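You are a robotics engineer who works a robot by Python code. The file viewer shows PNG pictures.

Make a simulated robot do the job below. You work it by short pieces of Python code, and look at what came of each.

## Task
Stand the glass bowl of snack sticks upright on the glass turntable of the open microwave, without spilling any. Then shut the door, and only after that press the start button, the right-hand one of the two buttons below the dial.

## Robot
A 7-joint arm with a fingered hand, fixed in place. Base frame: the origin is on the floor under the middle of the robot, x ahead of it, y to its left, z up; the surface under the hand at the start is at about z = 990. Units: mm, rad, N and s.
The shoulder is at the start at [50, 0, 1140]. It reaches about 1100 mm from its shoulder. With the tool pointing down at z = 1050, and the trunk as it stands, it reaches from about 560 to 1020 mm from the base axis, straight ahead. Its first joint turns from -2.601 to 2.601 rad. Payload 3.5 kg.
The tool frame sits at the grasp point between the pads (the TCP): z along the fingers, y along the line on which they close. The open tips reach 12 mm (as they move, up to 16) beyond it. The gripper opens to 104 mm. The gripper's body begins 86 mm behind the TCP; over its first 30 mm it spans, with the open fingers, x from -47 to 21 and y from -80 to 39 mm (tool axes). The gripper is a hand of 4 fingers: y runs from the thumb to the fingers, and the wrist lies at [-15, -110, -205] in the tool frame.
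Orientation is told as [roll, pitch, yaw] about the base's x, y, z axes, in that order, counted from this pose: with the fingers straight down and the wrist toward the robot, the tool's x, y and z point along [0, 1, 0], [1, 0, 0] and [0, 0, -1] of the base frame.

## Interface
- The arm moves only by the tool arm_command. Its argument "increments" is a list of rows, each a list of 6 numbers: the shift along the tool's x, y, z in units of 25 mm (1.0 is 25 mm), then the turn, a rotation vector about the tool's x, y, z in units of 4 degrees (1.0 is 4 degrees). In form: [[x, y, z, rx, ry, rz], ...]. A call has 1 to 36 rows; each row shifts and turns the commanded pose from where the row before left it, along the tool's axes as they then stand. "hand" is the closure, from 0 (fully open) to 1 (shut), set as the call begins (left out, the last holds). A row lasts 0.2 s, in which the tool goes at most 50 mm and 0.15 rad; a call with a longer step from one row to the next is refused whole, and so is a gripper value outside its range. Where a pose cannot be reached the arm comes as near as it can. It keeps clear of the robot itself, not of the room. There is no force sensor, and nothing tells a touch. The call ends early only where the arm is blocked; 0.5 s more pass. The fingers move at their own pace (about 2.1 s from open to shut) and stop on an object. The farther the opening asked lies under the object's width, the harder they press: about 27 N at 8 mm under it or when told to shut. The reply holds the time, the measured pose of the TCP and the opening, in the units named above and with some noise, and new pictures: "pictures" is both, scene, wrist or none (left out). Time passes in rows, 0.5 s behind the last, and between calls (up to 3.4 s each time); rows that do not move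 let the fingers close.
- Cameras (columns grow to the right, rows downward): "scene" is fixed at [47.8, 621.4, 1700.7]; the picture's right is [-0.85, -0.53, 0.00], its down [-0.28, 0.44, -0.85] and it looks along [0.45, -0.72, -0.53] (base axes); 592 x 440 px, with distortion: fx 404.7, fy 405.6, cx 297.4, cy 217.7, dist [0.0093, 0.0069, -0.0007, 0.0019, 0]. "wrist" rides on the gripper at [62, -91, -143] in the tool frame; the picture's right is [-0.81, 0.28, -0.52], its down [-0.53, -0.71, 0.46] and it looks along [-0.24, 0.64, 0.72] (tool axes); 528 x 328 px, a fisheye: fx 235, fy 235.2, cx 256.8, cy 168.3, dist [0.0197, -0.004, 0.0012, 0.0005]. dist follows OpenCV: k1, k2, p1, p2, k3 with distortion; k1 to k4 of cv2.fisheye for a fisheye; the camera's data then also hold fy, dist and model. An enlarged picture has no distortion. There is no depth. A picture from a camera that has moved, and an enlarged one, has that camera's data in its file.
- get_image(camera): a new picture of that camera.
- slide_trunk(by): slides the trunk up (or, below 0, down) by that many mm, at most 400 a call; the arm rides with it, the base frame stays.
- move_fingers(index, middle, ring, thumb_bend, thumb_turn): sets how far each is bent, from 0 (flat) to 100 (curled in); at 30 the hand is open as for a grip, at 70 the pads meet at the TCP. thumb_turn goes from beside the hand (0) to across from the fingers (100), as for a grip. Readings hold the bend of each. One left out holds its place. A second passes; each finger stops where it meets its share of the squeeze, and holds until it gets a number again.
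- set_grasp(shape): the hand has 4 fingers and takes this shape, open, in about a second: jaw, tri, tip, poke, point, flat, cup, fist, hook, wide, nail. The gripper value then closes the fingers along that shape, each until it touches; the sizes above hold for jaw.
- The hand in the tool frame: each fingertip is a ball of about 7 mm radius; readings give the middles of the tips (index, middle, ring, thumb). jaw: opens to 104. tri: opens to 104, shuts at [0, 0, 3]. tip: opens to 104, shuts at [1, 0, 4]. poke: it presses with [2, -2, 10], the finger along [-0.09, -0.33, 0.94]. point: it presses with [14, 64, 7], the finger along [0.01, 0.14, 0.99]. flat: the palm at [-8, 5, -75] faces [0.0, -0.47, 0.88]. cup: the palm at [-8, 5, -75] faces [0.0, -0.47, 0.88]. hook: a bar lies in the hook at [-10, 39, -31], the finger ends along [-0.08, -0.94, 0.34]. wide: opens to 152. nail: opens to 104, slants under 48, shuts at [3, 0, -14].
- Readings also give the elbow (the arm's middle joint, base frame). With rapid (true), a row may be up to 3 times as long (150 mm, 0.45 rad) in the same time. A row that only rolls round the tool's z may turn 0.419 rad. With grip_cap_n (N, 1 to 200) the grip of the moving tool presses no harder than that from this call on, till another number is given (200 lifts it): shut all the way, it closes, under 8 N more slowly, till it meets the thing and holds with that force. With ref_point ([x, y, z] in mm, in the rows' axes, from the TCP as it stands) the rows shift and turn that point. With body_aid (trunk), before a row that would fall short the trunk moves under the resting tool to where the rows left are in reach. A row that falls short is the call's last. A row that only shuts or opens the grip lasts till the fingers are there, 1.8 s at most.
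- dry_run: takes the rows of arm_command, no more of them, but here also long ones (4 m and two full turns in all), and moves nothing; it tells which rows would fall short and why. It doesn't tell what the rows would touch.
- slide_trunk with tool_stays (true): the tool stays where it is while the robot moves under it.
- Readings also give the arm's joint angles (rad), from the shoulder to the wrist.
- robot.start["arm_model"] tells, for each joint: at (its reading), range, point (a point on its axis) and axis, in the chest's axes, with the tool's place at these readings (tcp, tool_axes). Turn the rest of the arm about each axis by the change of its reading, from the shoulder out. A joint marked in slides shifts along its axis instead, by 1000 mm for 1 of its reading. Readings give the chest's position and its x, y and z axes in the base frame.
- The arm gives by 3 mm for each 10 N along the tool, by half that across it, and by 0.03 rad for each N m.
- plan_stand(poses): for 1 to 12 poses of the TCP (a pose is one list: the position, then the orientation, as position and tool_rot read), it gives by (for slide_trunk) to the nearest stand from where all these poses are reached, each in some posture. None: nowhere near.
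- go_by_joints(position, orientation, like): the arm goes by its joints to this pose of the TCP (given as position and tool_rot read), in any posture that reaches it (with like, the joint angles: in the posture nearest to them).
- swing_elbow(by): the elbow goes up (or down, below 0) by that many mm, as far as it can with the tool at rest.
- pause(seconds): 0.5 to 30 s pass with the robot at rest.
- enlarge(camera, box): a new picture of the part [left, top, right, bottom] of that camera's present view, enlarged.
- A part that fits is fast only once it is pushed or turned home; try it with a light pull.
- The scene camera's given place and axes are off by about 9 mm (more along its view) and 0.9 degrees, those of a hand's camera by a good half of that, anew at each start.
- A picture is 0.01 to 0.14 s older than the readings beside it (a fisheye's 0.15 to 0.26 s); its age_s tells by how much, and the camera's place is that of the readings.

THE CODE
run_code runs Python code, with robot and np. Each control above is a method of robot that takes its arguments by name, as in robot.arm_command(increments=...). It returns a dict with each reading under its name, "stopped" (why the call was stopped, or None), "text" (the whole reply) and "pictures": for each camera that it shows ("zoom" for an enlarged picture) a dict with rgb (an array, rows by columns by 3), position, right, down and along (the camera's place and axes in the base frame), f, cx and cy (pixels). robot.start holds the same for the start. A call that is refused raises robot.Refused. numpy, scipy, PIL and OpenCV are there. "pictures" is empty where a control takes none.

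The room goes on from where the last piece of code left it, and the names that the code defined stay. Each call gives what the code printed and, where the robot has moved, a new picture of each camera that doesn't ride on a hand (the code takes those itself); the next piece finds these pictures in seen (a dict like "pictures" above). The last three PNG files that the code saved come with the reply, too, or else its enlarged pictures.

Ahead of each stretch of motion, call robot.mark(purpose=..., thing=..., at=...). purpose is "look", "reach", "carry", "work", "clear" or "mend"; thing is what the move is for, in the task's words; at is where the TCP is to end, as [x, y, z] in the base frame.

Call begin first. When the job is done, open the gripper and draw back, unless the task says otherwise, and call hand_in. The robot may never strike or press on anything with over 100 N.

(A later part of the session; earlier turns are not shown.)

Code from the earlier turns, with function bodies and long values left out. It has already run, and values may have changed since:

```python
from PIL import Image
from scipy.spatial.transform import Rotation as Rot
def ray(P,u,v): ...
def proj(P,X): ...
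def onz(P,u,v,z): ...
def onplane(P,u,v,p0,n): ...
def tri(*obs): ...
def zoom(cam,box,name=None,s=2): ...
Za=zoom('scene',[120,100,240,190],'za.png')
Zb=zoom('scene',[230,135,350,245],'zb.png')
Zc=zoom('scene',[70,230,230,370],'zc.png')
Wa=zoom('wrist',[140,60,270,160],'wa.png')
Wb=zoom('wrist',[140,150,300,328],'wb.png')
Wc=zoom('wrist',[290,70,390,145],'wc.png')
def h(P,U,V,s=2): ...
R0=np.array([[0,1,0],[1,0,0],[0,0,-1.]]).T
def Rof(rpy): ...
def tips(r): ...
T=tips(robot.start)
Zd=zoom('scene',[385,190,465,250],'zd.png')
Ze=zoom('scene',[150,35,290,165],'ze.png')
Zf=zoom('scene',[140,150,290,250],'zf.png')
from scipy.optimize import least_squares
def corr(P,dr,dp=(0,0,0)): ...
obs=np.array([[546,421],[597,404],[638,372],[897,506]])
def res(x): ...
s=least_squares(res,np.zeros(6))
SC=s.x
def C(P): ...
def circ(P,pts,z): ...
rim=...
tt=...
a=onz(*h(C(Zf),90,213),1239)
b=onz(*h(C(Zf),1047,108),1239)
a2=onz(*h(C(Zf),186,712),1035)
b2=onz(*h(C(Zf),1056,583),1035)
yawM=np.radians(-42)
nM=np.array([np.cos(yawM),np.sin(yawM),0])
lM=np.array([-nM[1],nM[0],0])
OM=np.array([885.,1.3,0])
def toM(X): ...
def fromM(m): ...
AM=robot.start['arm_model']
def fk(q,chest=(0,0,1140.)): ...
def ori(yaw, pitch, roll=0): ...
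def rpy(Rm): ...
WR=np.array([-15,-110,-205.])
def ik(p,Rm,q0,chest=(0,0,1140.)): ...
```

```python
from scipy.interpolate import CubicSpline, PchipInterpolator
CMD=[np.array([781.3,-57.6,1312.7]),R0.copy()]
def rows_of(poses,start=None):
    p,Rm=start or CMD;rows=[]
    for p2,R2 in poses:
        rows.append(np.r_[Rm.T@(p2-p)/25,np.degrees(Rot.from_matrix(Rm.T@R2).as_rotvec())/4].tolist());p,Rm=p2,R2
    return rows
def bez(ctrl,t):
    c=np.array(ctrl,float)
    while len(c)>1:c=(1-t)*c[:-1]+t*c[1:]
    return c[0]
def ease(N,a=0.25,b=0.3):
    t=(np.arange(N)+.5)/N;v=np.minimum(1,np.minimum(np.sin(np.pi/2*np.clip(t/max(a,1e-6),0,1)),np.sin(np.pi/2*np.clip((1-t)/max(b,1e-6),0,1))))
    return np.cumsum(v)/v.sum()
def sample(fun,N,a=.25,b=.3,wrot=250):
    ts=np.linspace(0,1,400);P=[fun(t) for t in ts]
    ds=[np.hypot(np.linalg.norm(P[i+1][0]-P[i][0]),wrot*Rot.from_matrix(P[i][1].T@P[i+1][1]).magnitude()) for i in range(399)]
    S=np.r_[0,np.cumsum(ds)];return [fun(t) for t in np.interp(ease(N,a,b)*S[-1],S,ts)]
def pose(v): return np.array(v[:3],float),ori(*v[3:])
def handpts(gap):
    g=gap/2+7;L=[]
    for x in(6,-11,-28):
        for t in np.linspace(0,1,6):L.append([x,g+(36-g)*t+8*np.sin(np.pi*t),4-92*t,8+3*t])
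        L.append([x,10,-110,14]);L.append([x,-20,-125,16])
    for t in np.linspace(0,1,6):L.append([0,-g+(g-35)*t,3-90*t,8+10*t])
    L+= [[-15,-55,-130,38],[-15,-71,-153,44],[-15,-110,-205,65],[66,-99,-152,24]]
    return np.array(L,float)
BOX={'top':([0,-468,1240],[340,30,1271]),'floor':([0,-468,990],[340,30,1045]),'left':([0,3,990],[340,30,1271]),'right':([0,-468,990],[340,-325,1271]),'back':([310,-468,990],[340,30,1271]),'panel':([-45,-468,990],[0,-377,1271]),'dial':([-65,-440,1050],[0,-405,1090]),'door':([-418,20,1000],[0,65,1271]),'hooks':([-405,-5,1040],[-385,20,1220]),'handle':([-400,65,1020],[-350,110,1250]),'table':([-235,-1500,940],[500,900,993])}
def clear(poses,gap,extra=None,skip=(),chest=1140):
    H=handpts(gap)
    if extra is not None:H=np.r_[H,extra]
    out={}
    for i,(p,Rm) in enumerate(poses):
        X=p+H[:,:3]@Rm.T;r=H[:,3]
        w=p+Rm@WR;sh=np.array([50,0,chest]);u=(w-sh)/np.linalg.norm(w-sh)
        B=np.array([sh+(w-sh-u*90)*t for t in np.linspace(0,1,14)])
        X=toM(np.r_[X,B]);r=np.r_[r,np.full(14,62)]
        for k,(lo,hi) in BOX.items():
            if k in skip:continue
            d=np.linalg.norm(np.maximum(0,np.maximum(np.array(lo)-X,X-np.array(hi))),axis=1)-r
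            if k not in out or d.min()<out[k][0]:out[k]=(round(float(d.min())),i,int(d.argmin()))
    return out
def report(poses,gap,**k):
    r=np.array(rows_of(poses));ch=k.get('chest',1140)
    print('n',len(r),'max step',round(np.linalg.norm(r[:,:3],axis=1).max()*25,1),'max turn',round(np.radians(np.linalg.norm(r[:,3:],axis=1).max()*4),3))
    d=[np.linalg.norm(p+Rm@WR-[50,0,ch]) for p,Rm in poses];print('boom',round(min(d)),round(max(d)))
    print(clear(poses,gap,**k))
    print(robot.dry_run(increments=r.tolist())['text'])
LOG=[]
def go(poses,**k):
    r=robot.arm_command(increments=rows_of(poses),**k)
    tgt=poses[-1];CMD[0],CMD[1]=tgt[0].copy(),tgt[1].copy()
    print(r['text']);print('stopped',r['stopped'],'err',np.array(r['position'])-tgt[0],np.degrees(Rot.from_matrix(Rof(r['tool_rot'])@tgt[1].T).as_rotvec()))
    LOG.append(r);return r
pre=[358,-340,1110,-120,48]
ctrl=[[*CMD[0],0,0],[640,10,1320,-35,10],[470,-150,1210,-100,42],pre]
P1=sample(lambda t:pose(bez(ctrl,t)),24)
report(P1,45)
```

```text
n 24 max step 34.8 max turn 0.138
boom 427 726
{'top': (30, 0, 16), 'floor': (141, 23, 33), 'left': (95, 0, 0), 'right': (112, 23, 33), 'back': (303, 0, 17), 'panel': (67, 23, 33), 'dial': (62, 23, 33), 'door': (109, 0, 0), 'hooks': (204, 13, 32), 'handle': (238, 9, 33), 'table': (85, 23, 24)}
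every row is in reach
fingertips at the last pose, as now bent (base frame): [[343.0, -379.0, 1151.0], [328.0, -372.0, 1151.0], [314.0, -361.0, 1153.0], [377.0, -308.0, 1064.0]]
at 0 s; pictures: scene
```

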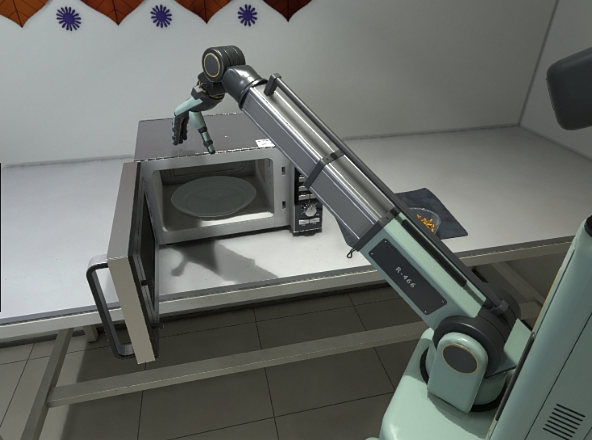

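```python
pre=[362,-332,1135,-120,47]
ctrl=[[*CMD[0],0,0],[640,10,1320,-35,10],[470,-150,1230,-100,42],pre]
P1=sample(lambda t:pose(bez(ctrl,t)),24)
print(clear(P1,45))
robot.mark(purpose='reach',thing='glass bowl of snack sticks',at=pre[:3])
r1=go(P1,hand=0.55,pictures='both')
W1=r1['pictures']['wrist'];S1=r1['pictures']['scene']
Image.fromarray(W1['rgb']).resize((1056,656),Image.LANCZOS).save('w1.png')
Zg=zoom('scene',[370,175,470,260],'zg.png')
```

```text
{'top': (30, 0, 16), 'floor': (160, 23, 33), 'left': (95, 0, 0), 'right': (114, 23, 33), 'back': (303, 0, 17), 'panel': (69, 23, 33), 'dial': (82, 23, 33), 'door': (109, 0, 0), 'hooks': (209, 13, 32), 'handle': (242, 10, 33), 'table': (110, 23, 24)}
time_s: 5.8
position: [361.3, -333.4, 1135.2]
tool_rot: [0.0, -0.817, -2.092]
finger_gap: 47.3
shape: jaw
bend: [52.0, 52.0, 52.0, 52.0, 100.0]
fingertips: [[6.2, 29.7, 4.2], [-11.5, 29.0, 3.5], [-26.6, 30.8, 0.6], [-0.3, -30.5, 2.8]]
joint angles: [0.309, 1.698, 0.003, 0.031, -1.489, -1.796, 1.463]
elbow: [366.7, -100.6, 1181.1]
joints allow a turn about the tool's z of: [0.349, -0.175]
trunk travel left (down, up): [-625.0, 85.0]
chest position: [0.2, 0.3, 1140.1]
chest axes: [[1.0, 0.0, 0.0006], [0.0, 1.0, -0.0002], [-0.0006, 0.0002, 1.0]]
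stopped None err [-0.7 -1.4  0.2] [ 0.2 -0.1  0.1]
at 6 s; pictures: scene, w1.png, zg.png
```

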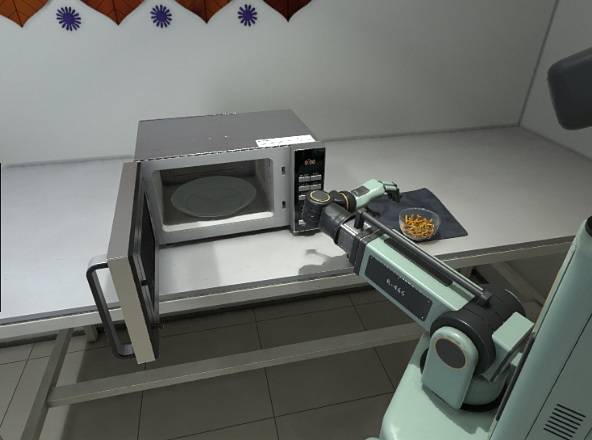

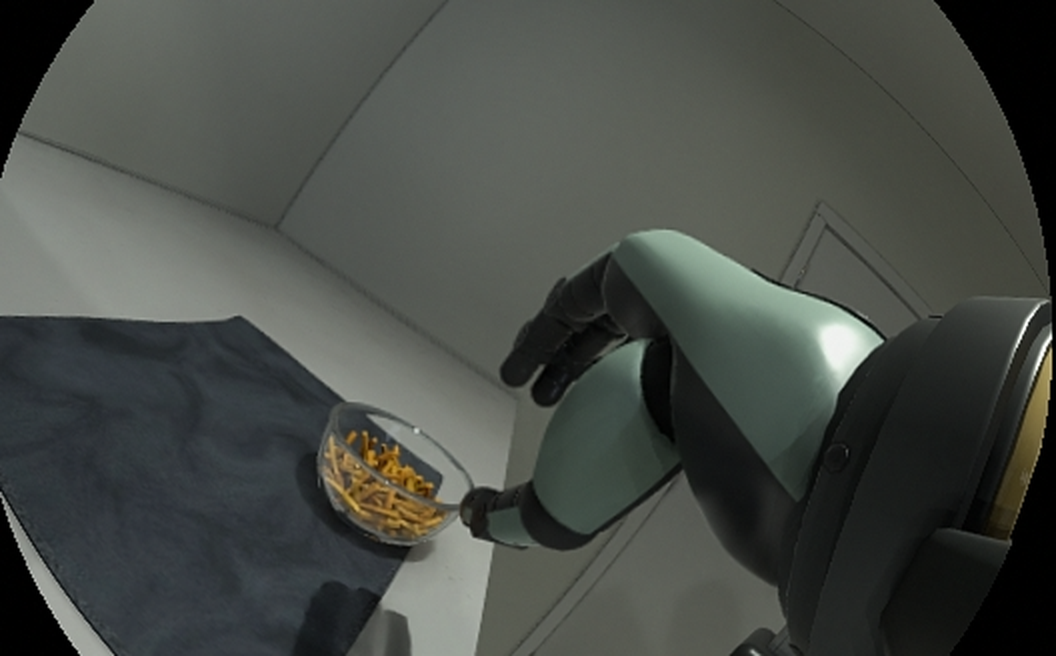

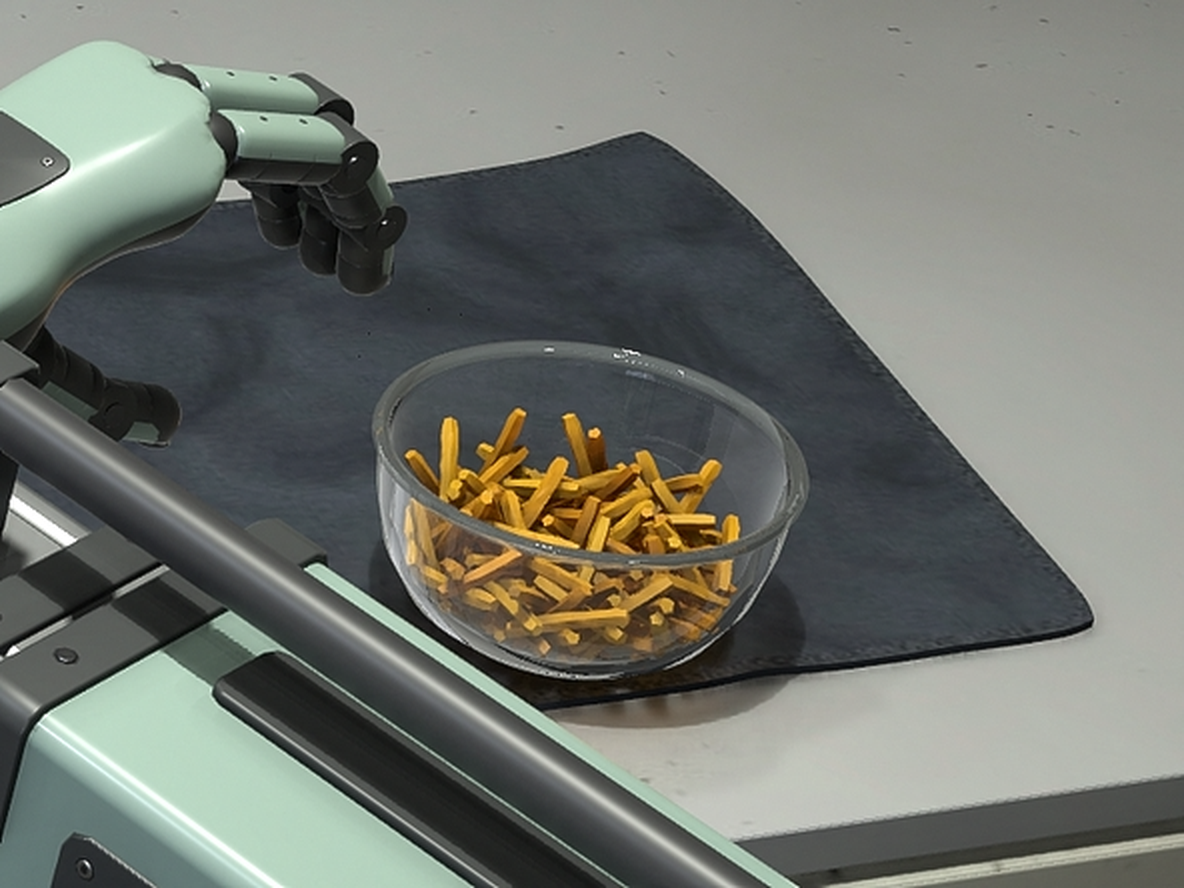

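```python
Wd=zoom('wrist',[150,185,250,285],'wd.png')
We=zoom('wrist',[215,150,315,290],'we.png')
Zh=zoom('scene',[392,200,448,245],'zh.png')
T1=tips(r1);print(T1)
print(proj(Zg,T1)*2+.5, proj(C(Zg),T1)*2+.5)
print(proj(We,T1)*2+.5, We['f'])
```

```text
[[ 355.  -356.8 1154. ]
 [ 340.2 -347.1 1153.9]
 [ 327.5 -338.8 1157.2]
 [ 370.4 -316.9 1111. ]]
[[288.4 236.9]
 [328.6 266.5]
 [365.2 281.3]
 [159.5 424.2]] [[273.3 221.1]
 [313.3 250.8]
 [349.8 265.7]
 [143.9 408.1]]
[[490.3 218.1]
 [605.6 293.3]
 [715.7 333.8]
 [390.8 700.4]] 802.5
at 6 s; pictures: wd.png, we.png, zh.png
```

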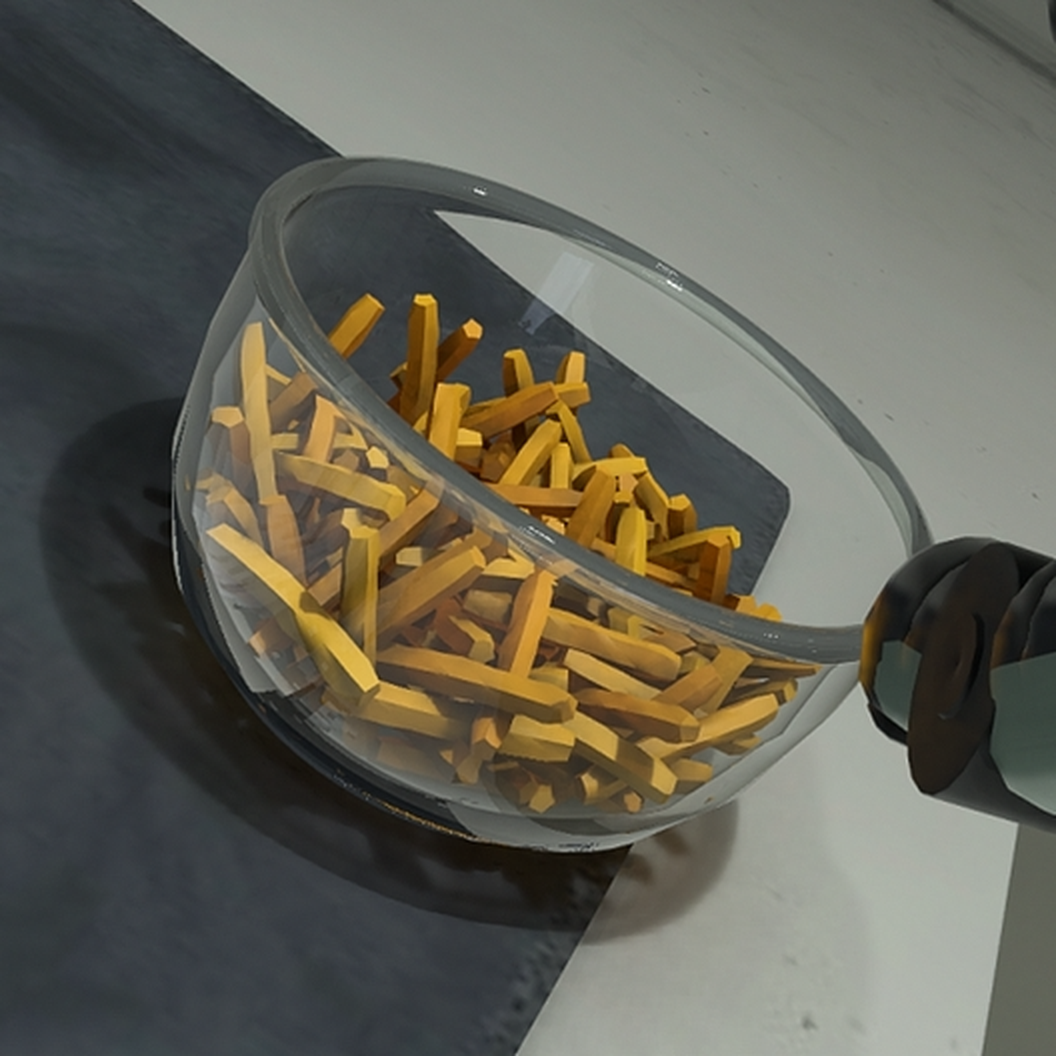

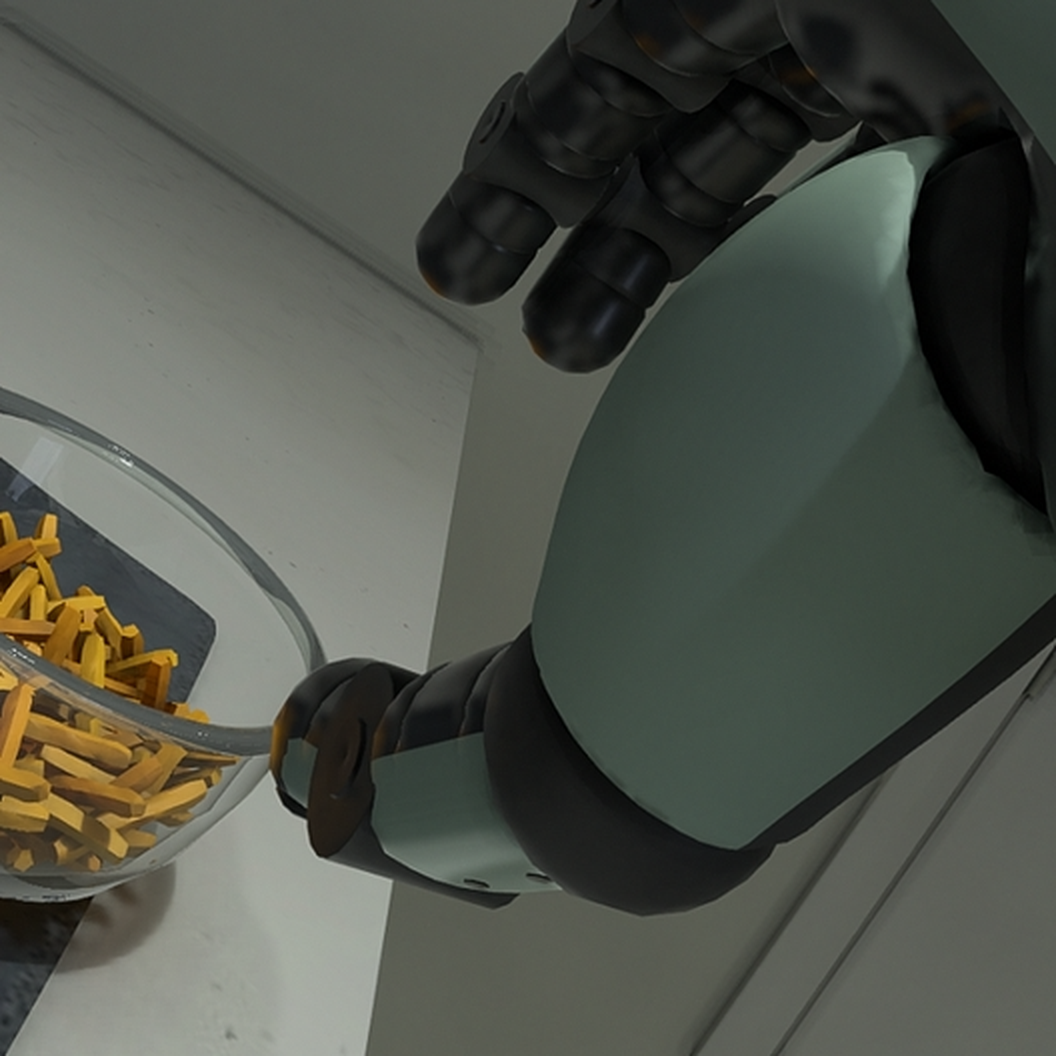

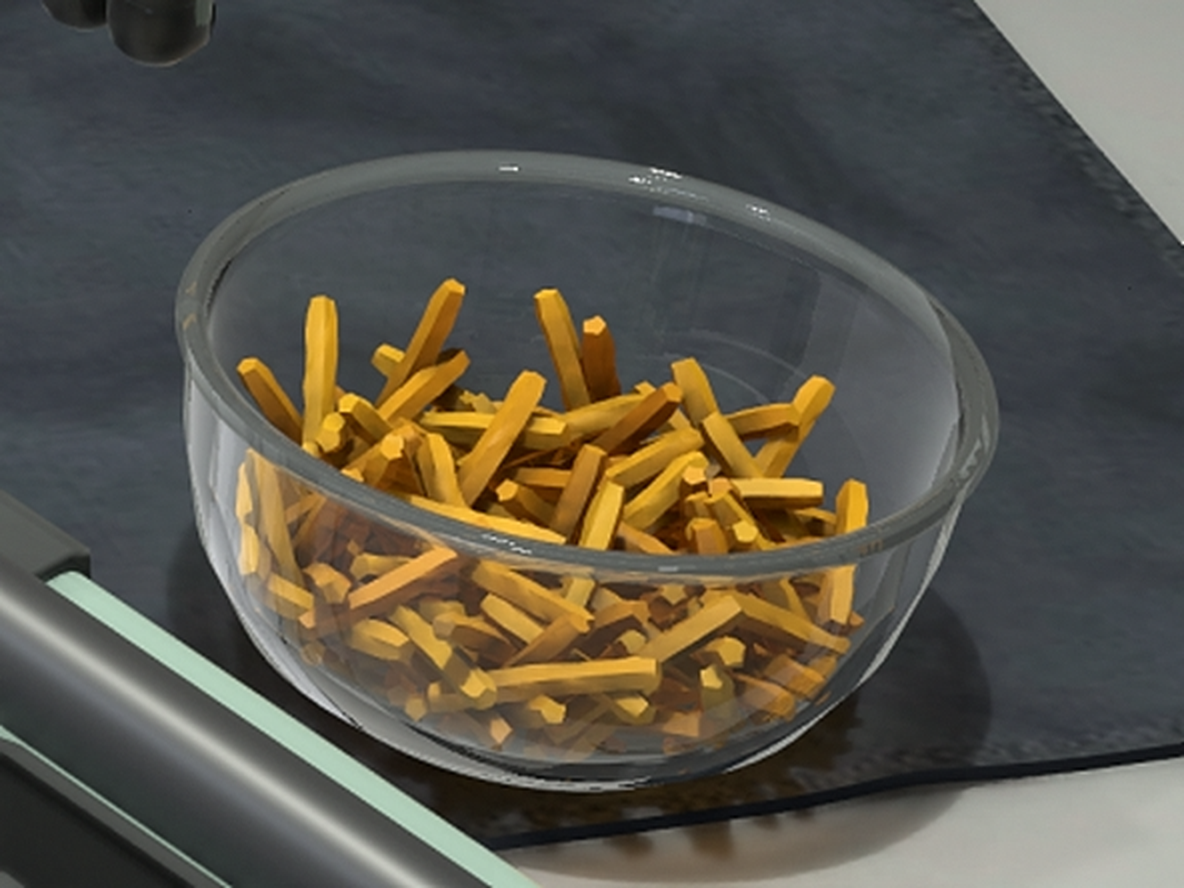

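```python
def Cs(P,x): return corr(P,x[:3],x[3:6])
def Cw(P,x,r):
    Rm=Rof(r['tool_rot']);return corr(P,Rm@x[6:9],Rm@x[9:12])
r0=robot.start
def cam(P,r,x): return Cs(P,x) if r is None else Cw(P,x,r)
def ang(P,U,V,X,s=2):
    o,d=ray(*h(P,U,V,s));v=X-o;n=np.linalg.norm(v);e=np.cross(d,v/n)
    return e,n
KN=[(Za,None,(546,421),T[0]),(Za,None,(597,404),T[1]),(Za,None,(638,372),T[2]),(Za,None,(897,506),T[3]),
    (Zg,None,(280,224),T1[0]),(Zg,None,(321,252),T1[1]),(Zg,None,(364,270),T1[2]),(Zg,None,(157,411),T1[3]),
    (We,r1,(470,250),T1[0]),(We,r1,(580,316),T1[1]),(We,r1,(340,728),T1[3]),
    (Wb,r0,(812,62),T[0]),(Wb,r0,(874,109),T[1]),(Wb,r0,(948,140),T[2]),(Wb,r0,(610,735),T[3])]
PT={'tfl':[(Za,None,137,596,2),(Wa,r0,624,495,2)],'tbl':[(Za,None,192,208,2),(Wc,r0,485,536,2)],'dho':[(Za,None,34,619,2),(Wa,r0,518,373,2)],
    'dhi':[(Za,None,172,608,2),(Wa,r0,589,540,2)],'seam':[(Za,None,311,696,2),(Wa,r0,622,790,2)],'seam2':[(Za,None,284,598,2),(Wa,r0,692,686,2)],
    'mat1':[(Zg,None,641,132,2),(W1,r1,241,317,2)],'mat2':[(Zg,None,1094,620,2),(Wd,r1,790,490,2)]}
rimS=[(176,320),(190,268),(240,212),(320,172),(420,153),(510,150),(620,160),(740,190),(850,238),(940,305),(990,375),(999,425)]
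rimW=[(250,232),(275,183),(340,157),(420,163),(520,191),(620,235),(720,295),(820,375),(890,455),(928,530)]
def rimres(P,pts,c):
    X=np.array([onz(*h(P,*p),c[2]) for p in pts]);return np.linalg.norm(X[:,:2]-c[:2],axis=1)-c[3]
def bundle(x,extra=None):
    out=[x[:3]/0.009,x[3:6]/5.5,x[6:9]/0.005,x[9:12]/3]
    for P,r,uv,X in KN:
        e,n=ang(cam(P,r,x),*uv,X);out.append(e*n/1.2)
    for k,ob in PT.items():
        X,_=tri(*[h(cam(P,r,x),U,V,s) for P,r,U,V,s in ob])
        for P,r,U,V,s in ob:
            e,n=ang(cam(P,r,x),U,V,X,s);out.append(e*n/(0.6+n*0.001))
    out.append(rimres(Cs(Zh,x),rimS,x[12:16]));out.append(rimres(Cw(Wd,x,r1),rimW,x[12:16]))
    return np.concatenate(out)
s=least_squares(bundle,np.r_[SC,np.zeros(6),286,-462,1050,61],x_scale=np.r_[[.01]*3,[5]*3,[.01]*3,[5]*3,[5]*4]);XB=s.x
print(np.degrees(XB[:3]).round(2).tolist(),XB[3:6],np.degrees(XB[6:9]).round(2).tolist(),XB[9:12],'bowl',XB[12:],'cost',s.cost)
print(s.fun)
for k,ob in PT.items():
    X,e=tri(*[h(cam(P,r,XB),U,V,s_) for P,r,U,V,s_ in ob]);print(k,X,toM(X),e)
# silhouette -> profile: closest approach of tangent rays to the axis
def prof(P,pts,c):
    for p in pts:
        o,d=ray(*h(P,*p));t=((c[:2]-o[:2])@d[:2])/(d[:2]@d[:2]);X=o+t*d;print('  r %.1f z %.1f'%(np.linalg.norm(X[:2]-c[:2]),X[2]),end=';')
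    print()
prof(Cs(Zh,XB),[(184,370),(184,440),(200,530),(235,610),(290,685),(965,500),(945,570),(905,640),(850,705),(780,752)],XB[12:])
prof(Cw(Wd,XB,r1),[(240,265),(205,340),(178,420),(172,500),(180,590),(855,672),(800,740),(730,800),(660,835)],XB[12:])
```

```text
[-0.04, 0.34, -0.05] [ 3.5 -3.6 -4. ] [0.42, 0.24, 0.02] [ 0.1  4.7 -3.4] bowl [ 289.5 -465.2 1050.4   60.5] cost 25.4607364681494
[-0.1  0.7 -0.1  0.6 -0.7 -0.7  1.5  0.8  0.1  0.   1.6 -1.1  0.1  0.2
 -0.  -0.3 -0.7  0.7 -0.4 -0.4 -0.  -0.3 -0.1 -0.2  0.2  0.4 -0.6  0.6
  0.5 -0.5  0.4 -0.3  0.8  0.8 -0.2  0.8 -0.2  0.3 -0.6  0.1  0.1 -1.6
  0.4  1.1 -2.6  1.6  1.1  1.2  1.1  0.   1.   0.6  0.4  0.4  0.8 -1.8
  0.9  0.   0.1 -0.1  0.1 -0.3  0.1  0.1  0.2 -0.1 -0.1 -0.4  0.1  0.
  0.1 -0.1  0.1 -0.3  0.   0.   0.2 -0.1  0.1 -0.4  0.1  0.   0.  -0.
  0.  -0.1  0.   0.   0.  -0.   0.  -0.1  0.   0.3  0.1 -0.1 -0.5  0.1
  0.2 -0.3 -0.  -0.   0.3 -0.3 -0.2  1.1 -0.1 -0.6 -0.2 -0.2 -0.   0.3
  0.2 -0.1 -0.5  0.   0.5  1.3 -0.4 -0.7 -1.  -0.4  0.7  1.3  1.  -0.4
 -1.7]
tfl [ 914.2   27.  1270.9] [   4.5   38.6 1270.9] [0.3, 0.3]
tbl [1152.5 -187.5 1270.8] [ 325.1   38.7 1270.8] [0.5, 0.5]
dho [ 923.    51.9 1271.7] [  -5.6   63.  1271.7] [0.3, 0.3]
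dhi [ 900.5   27.  1270.8] [  -5.7   29.5 1270.8] [0.4, 0.4]
seam [ 886.8    1.2 1239.3] [   1.4    1.1 1239.3] [0.1, 0.1]
seam2 [ 889.9    1.  1266.7] [   3.8    3.1 1266.7] [0.1, 0.1]
mat1 [ 360.9 -776.3  995. ] [ 130.8 -928.5  995. ] [0.6, 0.6]
mat2 [ 153.9 -550.2  991. ] [-174.3 -899.1  991. ] [0.5, 0.5]
  r 58.4 z 1035.9;  r 56.7 z 1023.2;  r 52.1 z 1007.1;  r 44.8 z 993.2;  r 34.5 z 980.7;  r 58.6 z 1037.8;  r 58.0 z 1024.9;  r 54.6 z 1011.0;  r 48.8 z 997.2;  r 40.1 z 985.8;
  r 57.8 z 1037.9;  r 56.1 z 1025.0;  r 53.0 z 1011.9;  r 47.2 z 999.9;  r 38.7 z 987.3;  r 55.9 z 1035.0;  r 54.8 z 1021.3;  r 51.0 z 1006.8;  r 45.0 z 995.3;
at 6 s; pictures: none, as the robot has not moved
```

```python
BC=XB[12:].copy()
ZhC=Cs(Zh,XB);WdC=Cw(Wd,XB,r1)
silS=[(184,400),(184,440),(200,530),(235,610),(290,685),(380,745),(480,778),(600,791),(700,781),(780,752),(850,705),(905,640),(945,570),(958,520)]
silW=[(232,280),(205,340),(178,420),(172,500),(180,590),(250,705),(350,785),(460,835),(570,852),(660,835),(730,800),(800,740),(850,678)]
def rprof(z,p): # superellipse
    R,zb,zt,n=p;u=np.clip((zt-z)/(zt-zb),0,1);return R*(1-u**n)**(1/n)
def sres(p):
    out=[]
    zz=np.linspace(p[1],1048,300);rr=rprof(zz,p)
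    for P,pts in((ZhC,silS),(WdC,silW)):
        for q in pts:
            o,d=ray(*h(P,*q));t=np.linspace(-90,90,500)+(np.r_[BC[:2],1020]-o)@d;X=o+t[:,None]*d
            r=np.linalg.norm(X[:,:2]-BC[:2],axis=1)
            D=np.hypot(r[:,None]-rr[None],X[:,2:3]-zz[None]).min(1)
            ins=(X[:,2]>p[1])&(X[:,2]<1048)&(r<rprof(X[:,2],p))
            out.append(np.where(ins,-D,D).min())
    return np.array(out)
s2=least_squares(sres,[58,992,1055,2.4],diff_step=1e-4,x_scale=[1,1,5,.1]);print(s2.x,s2.fun)
for z in(1045,1040,1035,1030,1025,1020,1010,1000):print(z,round(rprof(z,s2.x),1),round(np.degrees(np.arctan(rprof(z+.5,s2.x)-rprof(z-.5,s2.x))),1))
ts=[(320,300),(245,366),(452,286),(547,295),(595,323),(532,378),(460,357),(385,355),(688,366),(820,384),(852,487),(347,403),(335,424),(252,458),(392,444),(432,440),(455,550)]
tw=[(254,328),(372,302),(424,300),(472,326),(516,355),(574,357),(452,388),(552,392),(220,415),(325,402),(355,520),(215,535),(545,578),(478,555),(635,512),(552,425),(605,475),(722,538),(432,492),(305,378)]
for a in ts:
    c=[]
    for b in tw:
        X,e=tri(h(ZhC,*a),h(WdC,*b))
        if e[0]<1.0 and np.linalg.norm(X[:2]-BC[:2])<56 and 1005<X[2]<1050:c.append((b,(X-np.r_[BC[:2],0]).round(0).tolist(),e[0]))
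    print(a,c)
from PIL import ImageDraw
def overlay(P,Xs,name,s=2,r=4,col='red'):
    im=Image.fromarray(P['rgb']);im=im.resize((im.width*s,im.height*s),Image.LANCZOS);d=ImageDraw.Draw(im)
    for u,v in (proj(P,Xs)+.5)*s-.5:d.ellipse([u-r,v-r,u+r,v+r],outline=col)
    im.save(name)
pts=[np.r_[BC[:2]+ (rprof(z,s2.x)-3)*np.array([np.cos(a),np.sin(a)]),z] for z in(1048,1040,1030) for a in np.radians(np.arange(50,101,10))]
overlay(ZhC,pts,'o1.png');overlay(WdC,pts,'o2.png')
```

```text
[  57.8  987.6 1048.6    2.9] [ 0.5  0.4 -0.2 -0.3  0.7  0.8  0.4  0.3  0.7  0.8  0.9  0.9  1.4  0.8
  0.1 -0.5 -0.6 -1.  -0.2 -0.5 -0.9 -0.7 -0.3 -0.4 -0.7 -1.1 -1.6]
1045 57.7 0.3
1040 57.7 1.4
1035 57.5 3.4
1030 57.1 6.1
1025 56.4 9.7
1020 55.3 14.1
1010 51.7 26.5
1000 44.6 45.2
(320, 300) [((254, 328), [47.0, -21.0, 1033.0], 0.1)]
(245, 366) [((220, 415), [53.0, -6.0, 1026.0], 0.1)]
(452, 286) [((372, 302), [28.0, -27.0, 1039.0], 0.0), ((424, 300), [26.0, -18.0, 1045.0], 0.7), ((472, 326), [24.0, -8.0, 1049.0], 0.6)]
(547, 295) [((372, 302), [17.0, -44.0, 1031.0], 0.7), ((424, 300), [15.0, -34.0, 1038.0], 0.1)]
(595, 323) [((372, 302), [11.0, -52.0, 1025.0], 0.8), ((472, 326), [6.0, -31.0, 1037.0], 0.1)]
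(532, 378) [((452, 388), [11.0, -19.0, 1031.0], 0.3), ((305, 378), [18.0, -47.0, 1013.0], 0.8)]
(460, 357) [((452, 388), [20.0, -8.0, 1038.0], 0.1), ((552, 392), [16.0, 9.0, 1049.0], 0.8)]
(385, 355) [((305, 378), [35.0, -21.0, 1027.0], 0.1)]
(688, 366) [((516, 355), [-8.0, -36.0, 1032.0], 0.2), ((574, 357), [-11.0, -25.0, 1039.0], 0.7)]
(820, 384) [((574, 357), [-27.0, -45.0, 1029.0], 0.1)]
(852, 487) []
(347, 403) [((220, 415), [41.0, -25.0, 1014.0], 0.8)]
(335, 424) [((432, 492), [31.0, 17.0, 1035.0], 0.0)]
(252, 458) [((478, 555), [37.0, 40.0, 1040.0], 0.9)]
(392, 444) [((432, 492), [24.0, 8.0, 1029.0], 0.3)]
(432, 440) [((635, 512), [12.0, 33.0, 1048.0], 0.2), ((432, 492), [20.0, 2.0, 1027.0], 0.9)]
(455, 550) []
at 6 s; pictures: o1.png, o2.png
```

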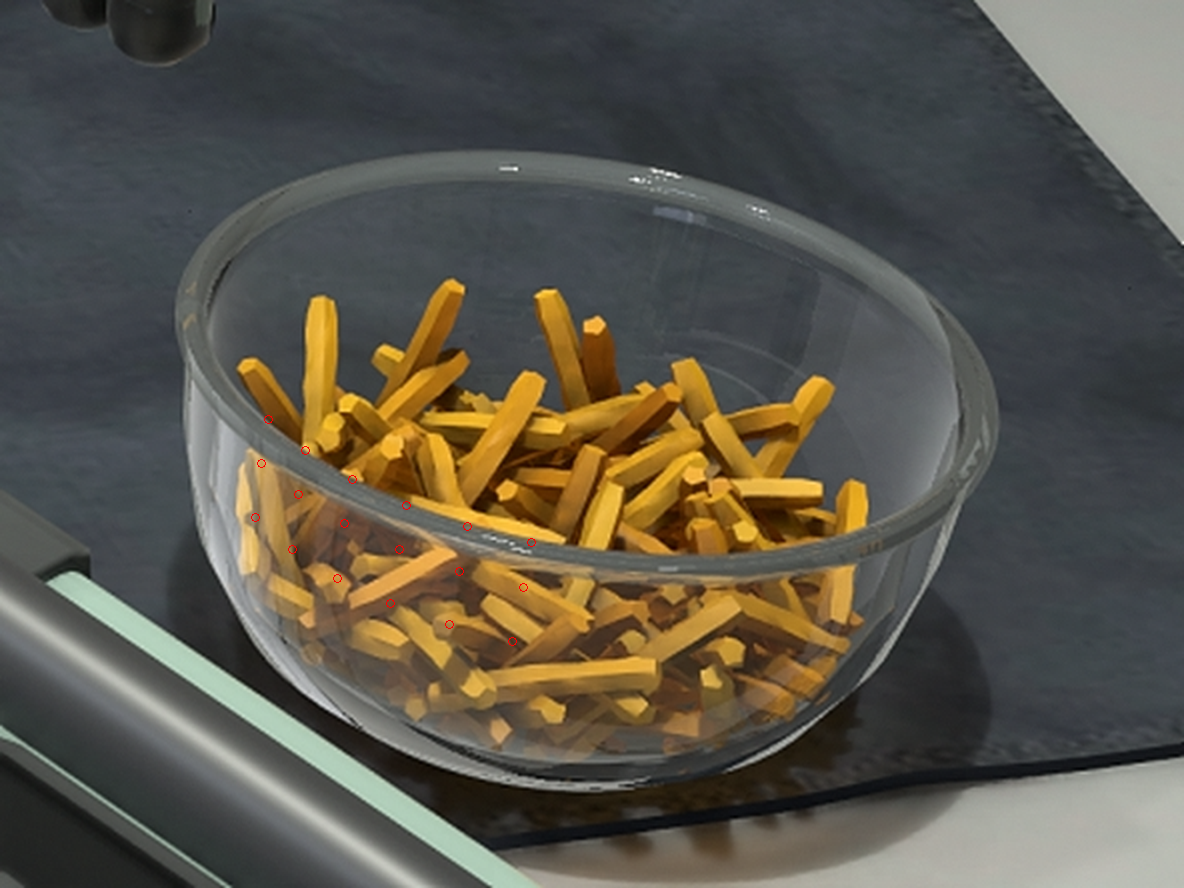

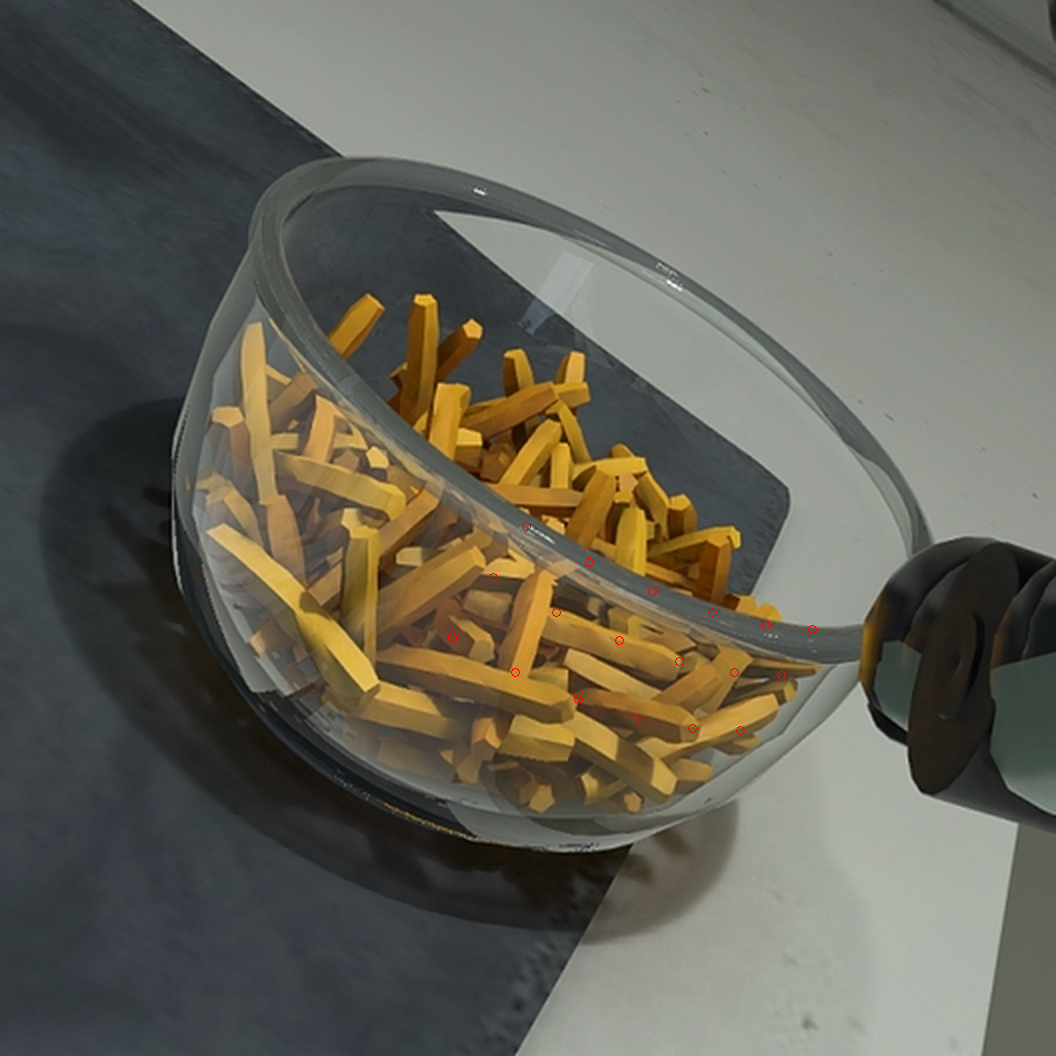

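```python
for i,(a,b) in enumerate([((320,300),(254,328)),((245,366),(220,415)),((452,286),(372,302)),((547,295),(424,300)),((595,323),(472,326)),((688,366),(516,355)),((820,384),(574,357))]):
    PT['st%d'%i]=[(Zh,None,*a,2),(Wd,r1,*b,2)]
XSC=np.r_[[.01]*3,[5]*3,[.01]*3,[5]*3,[5]*4]
XB=least_squares(bundle,XB,x_scale=XSC).x;BC=XB[12:].copy();print(BC)
Rg=ori(-120,30);dg=np.array([np.cos(np.radians(-120)),np.sin(np.radians(-120)),0])
mid=np.r_[BC[:2],1031.5]-55.0*dg+4*Rg[:,0]
pg=mid-3.5*Rg[:,2];print(pg)
ctrl=[[*CMD[0],-120,47],[*(pg-Rg[:,2]*55+[0,0,12]),-120,32],[*pg,-120,30]]
P2=sample(lambda t:pose(bez(ctrl,t)),11,a=.25,b=.5)
report(P2,47)
```

```text
[ 289.5 -465.3 1050.4   60.5]
[ 321.4 -418.1 1034.5]
n 11 max step 17.7 max turn 0.048
boom 430 434
{'top': (121, 4, 33), 'floor': (114, 10, 33), 'left': (384, 0, 32), 'right': (92, 6, 33), 'back': (396, 9, 33), 'panel': (49, 6, 33), 'dial': (66, 6, 33), 'door': (340, 0, 32), 'hooks': (347, 0, 32), 'handle': (402, 0, 32), 'table': (16, 10, 24)}
every row is in reach
fingertips at the last pose, as now bent (base frame): [[313.0, -447.0, 1046.0], [298.0, -438.0, 1046.0], [285.0, -429.0, 1050.0], [334.0, -398.0, 1016.0]]
at 6 s; pictures: scene
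```

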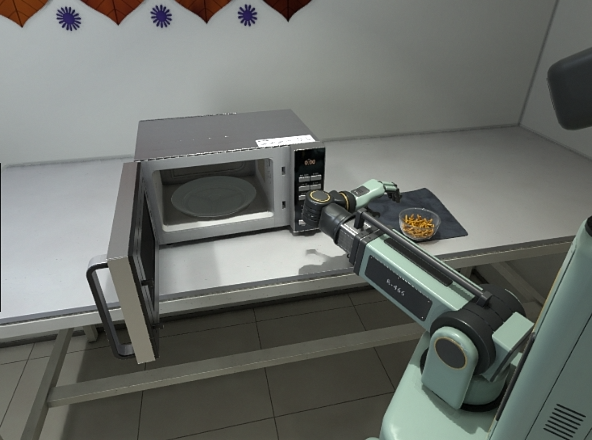

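```python
Zi=zoom('scene',[240,100,360,190])
robot.mark(purpose='reach',thing='glass bowl of snack sticks',at=pg.tolist())
r2=go(P2,pictures='scene')
W2=robot.get_image(camera='wrist')['pictures']['wrist']
Wf=zoom('wrist',[140,130,320,310],'wf.png')
Zj=zoom('scene',[375,185,455,245],'zj.png')
T2=tips(r2);print(T2-np.r_[BC[:2],0],np.linalg.norm(T2[:,:2]-BC[:2],axis=1))
circ3=lambda c,z,r,n=36:[[c[0]+r*np.cos(a),c[1]+r*np.sin(a),z] for a in np.linspace(0,2*np.pi,n,endpoint=False)]
overlay(Cw(Wf,XB,r2),circ3(BC,BC[2],BC[3])+T2.tolist(),'wf.png')
```

```text
time_s: 8.4
position: [322.7, -421.2, 1034.4]
tool_rot: [0.003, -0.525, -2.097]
finger_gap: 47.3
shape: jaw
bend: [52.0, 52.0, 52.0, 52.0, 100.0]
fingertips: [[6.2, 29.7, 4.2], [-11.5, 29.0, 3.5], [-26.6, 30.8, 0.6], [-0.3, -30.5, 2.8]]
joint angles: [0.59, 1.611, 0.003, 0.03, -1.169, -1.525, 1.511]
elbow: [327.3, -184.3, 1151.4]
joints allow a turn about the tool's z of: [0.873, -0.175]
trunk travel left (down, up): [-625.0, 85.0]
chest position: [0.1, 0.1, 1140.1]
chest axes: [[1.0, 0.0, 0.0007], [0.0, 1.0, 0.0], [-0.0007, 0.0, 1.0]]
stopped None err [ 1.3 -3.1 -0.1] [-0.1 -0.1 -0.1]
[[  24.6   16.9 1045.7]
 [   9.7   26.6 1045.9]
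 [  -3.4   34.1 1049.2]
 [  45.5   65.8 1016.7]] [29.8 28.3 34.3 80. ]
at 8 s; pictures: scene, zj.png, wf.png
```

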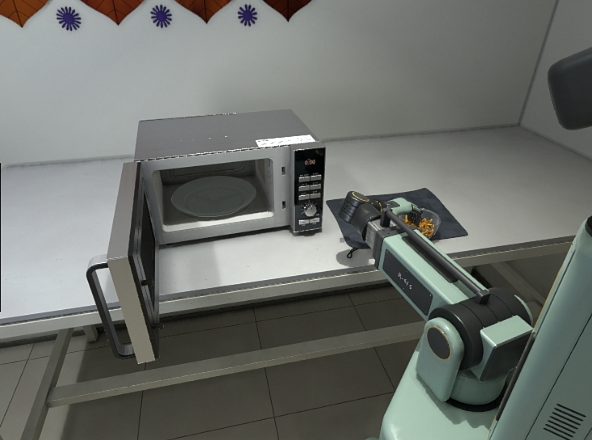

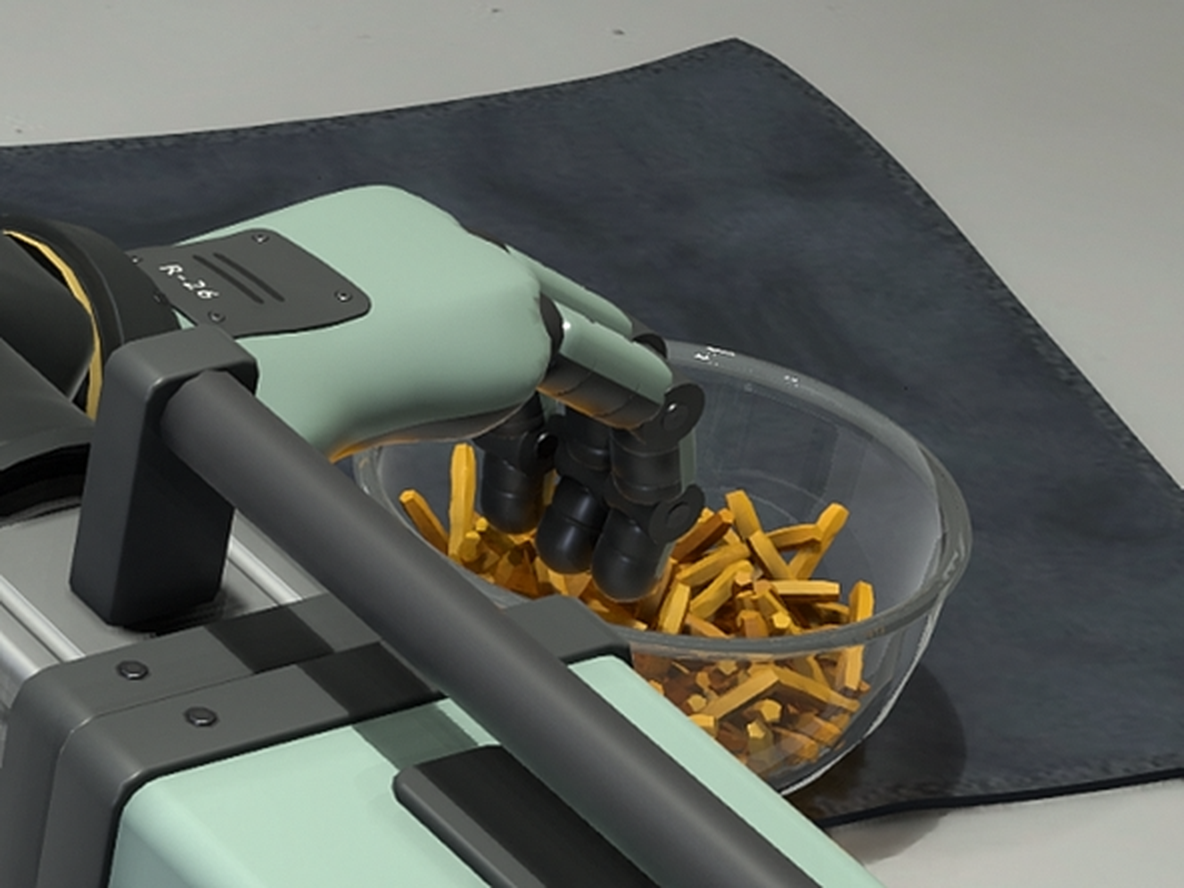

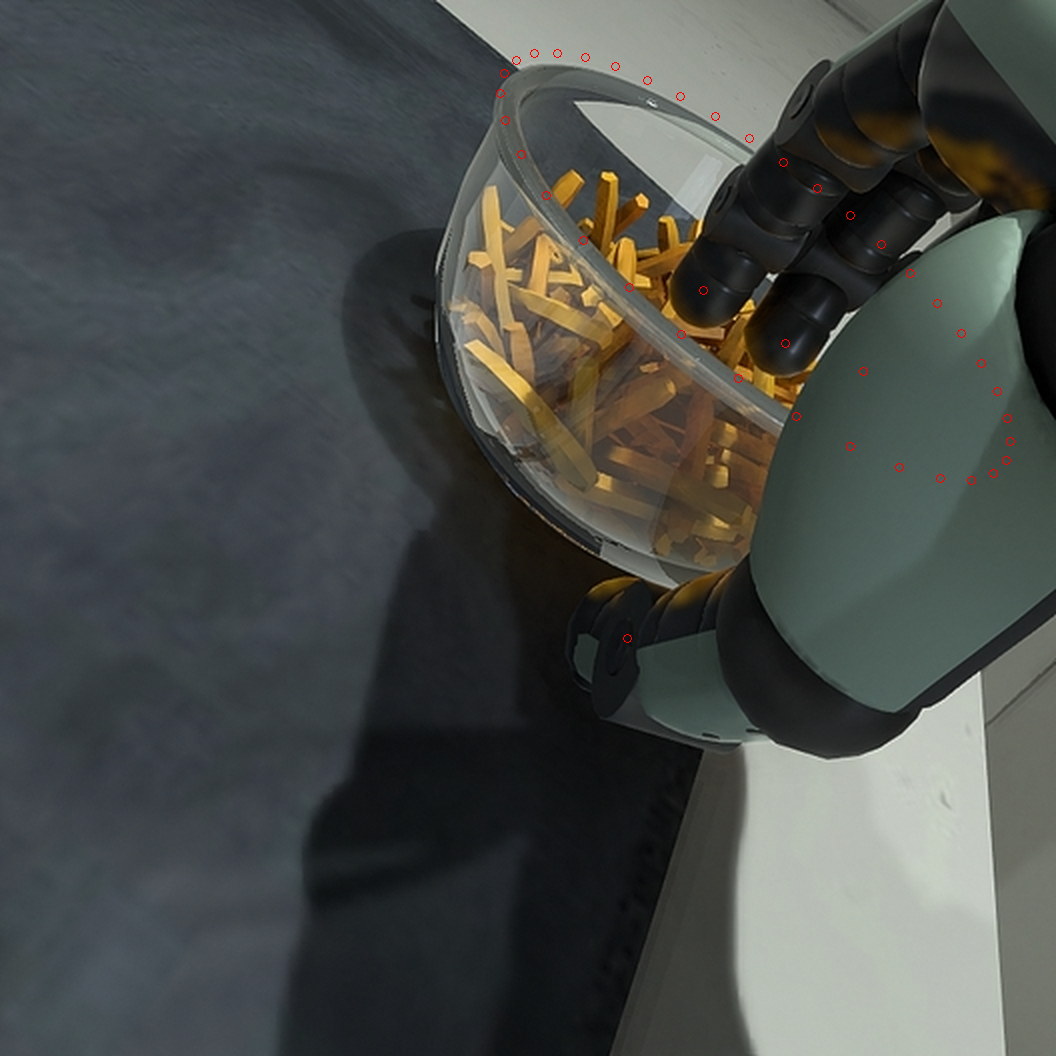

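```python
for i,uv in enumerate([(490,190),(476,259),(576,176),(609,177),(642,200),(667,220)]):
    PT['st%d'%i].append((Wf,r2,*uv,2))
KN+=[(Zj,None,(511,503),T2[0]),(Zj,None,(567,543),T2[1]),(Zj,None,(624,569),T2[2]),(Wf,r2,(705,291),T2[0]),(Wf,r2,(782,339),T2[1])]
rimW2=[(495,110),(505,82),(530,67),(570,65),(620,76),(680,102),(745,146)]
_b=bundle
def bundle2(x): return np.r_[_b(x),rimres(Cw(Wf,x,r2),rimW2,x[12:16])]
s=least_squares(bundle2,XB,x_scale=XSC);XB=s.x;BC=XB[12:].copy()
print(np.degrees(XB[:3]).round(2).tolist(),XB[3:6],np.degrees(XB[6:9]).round(2).tolist(),XB[9:12],'bowl',XB[12:],'cost',s.cost)
for k,ob in PT.items():
    X,e=tri(*[h(cam(P,r,XB),U,V,s_) for P,r,U,V,s_ in ob]);print(k,X,toM(X),e)
print(s.fun[-7:])
print(T2-np.r_[BC[:2],0],np.linalg.norm(T2[:,:2]-BC[:2],axis=1))
```

```text
[0.15, 0.4, -0.06] [ 3.9 -4.6 -0.7] [0.74, 0.08, 0.04] [ 1.5  4.2 -6.2] bowl [ 289.2 -465.2 1048.8   61. ] cost 35.599341063595084
tfl [ 913.2   27.9 1271.9] [   3.1   38.6 1271.9] [0.3, 0.3]
tbl [1152.8 -187.6 1270.4] [ 325.4   38.9 1270.4] [0.2, 0.2]
dho [ 921.8   52.8 1272.7] [  -7.1   62.9 1272.7] [0.3, 0.3]
dhi [ 899.5   27.9 1271.8] [  -7.    29.5 1271.8] [0.3, 0.3]
seam [ 886.     1.9 1240. ] [   0.3    1.1 1240. ] [0.1, 0.1]
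seam2 [ 889.1    1.8 1267.5] [   2.7    3.2 1267.5] [0.0, 0.0]
mat1 [ 361.1 -778.4  991.7] [ 132.4 -930.   991.7] [0.6, 0.6]
mat2 [ 153.4 -549.6  989.4] [-175.  -898.9  989.4] [0.1, 0.1]
st0 [ 336.4 -487.4 1030.8] [ -80.7 -730.3 1030.8] [0.2, 0.1, 0.1]
st1 [ 342.2 -471.5 1025.1] [ -87.  -714.5 1025.1] [0.0, 0.6, 0.6]
st2 [ 317.5 -492.6 1037.1] [ -91.3 -746.7 1037.1] [0.1, 0.2, 0.2]
st3 [ 304.3 -499.7 1036.1] [ -96.3 -760.9 1036.1] [0.1, 0.2, 0.2]
st4 [ 295.5 -496.7 1035.3] [-104.9 -764.5 1035.3] [0.2, 0.2, 0.3]
st5 [ 281.1 -501.2 1030. ] [-112.6 -777.5 1030. ] [0.0, 0.0, 0.0]
st6 [ 262.5 -510.3 1027.9] [-120.3 -796.7 1027.9] [0.1, 0.1]
[ 0.8 -0.3 -1.  -0.9  0.4  1.6 -2.1]
[[  24.9   16.8 1045.7]
 [  10.    26.5 1045.9]
 [  -3.1   34.  1049.2]
 [  45.8   65.7 1016.7]] [30.  28.4 34.1 80.1]
at 8 s; pictures: none, as the robot has not moved
```

```python
robot.mark(purpose='reach',thing='glass bowl of snack sticks',at=pg.tolist())
r3=robot.arm_command(increments=[[0]*6],hand=1.0);print(r3['text'])
Wg=zoom('wrist',[140,130,320,310],'wg.png')
Zk=zoom('scene',[375,185,455,245],'zk.png')
T3=tips(r3);print(T3-np.r_[BC[:2],0],np.linalg.norm(T3[:,:2]-BC[:2],axis=1))
overlay(Cw(Wg,XB,r3),circ3(BC,BC[2],BC[3])+T3.tolist(),'wg.png')
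overlay(Cs(Zk,XB),circ3(BC,BC[2],BC[3])+T3.tolist(),'zk.png')
```

```text
time_s: 10.9
position: [322.5, -421.3, 1033.9]
tool_rot: [0.002, -0.524, -2.098]
finger_gap: 0.8
shape: jaw
bend: [70.0, 71.0, 70.0, 69.0, 100.0]
fingertips: [[3.2, 6.3, 3.4], [-10.3, 4.7, 3.7], [-27.3, 9.3, -1.2], [0.0, -6.8, 1.5]]
joint angles: [0.592, 1.611, 0.003, 0.03, -1.168, -1.525, 1.511]
elbow: [327.3, -184.3, 1151.4]
joints allow a turn about the tool's z of: [0.873, -0.175]
trunk travel left (down, up): [-625.0, 85.0]
chest position: [0.2, 0.1, 1140.0]
chest axes: [[1.0, 0.0, 0.0006], [0.0, 1.0, 0.0], [-0.0006, 0.0, 1.0]]
[[  32.4   36.1 1034.1]
 [  21.4   43.9 1033. ]
 [   5.9   51.2 1039.5]
 [  35.9   48.3 1029.2]] [48.5 48.9 51.5 60.2]
at 13 s; pictures: scene, wg.png, zk.png
```

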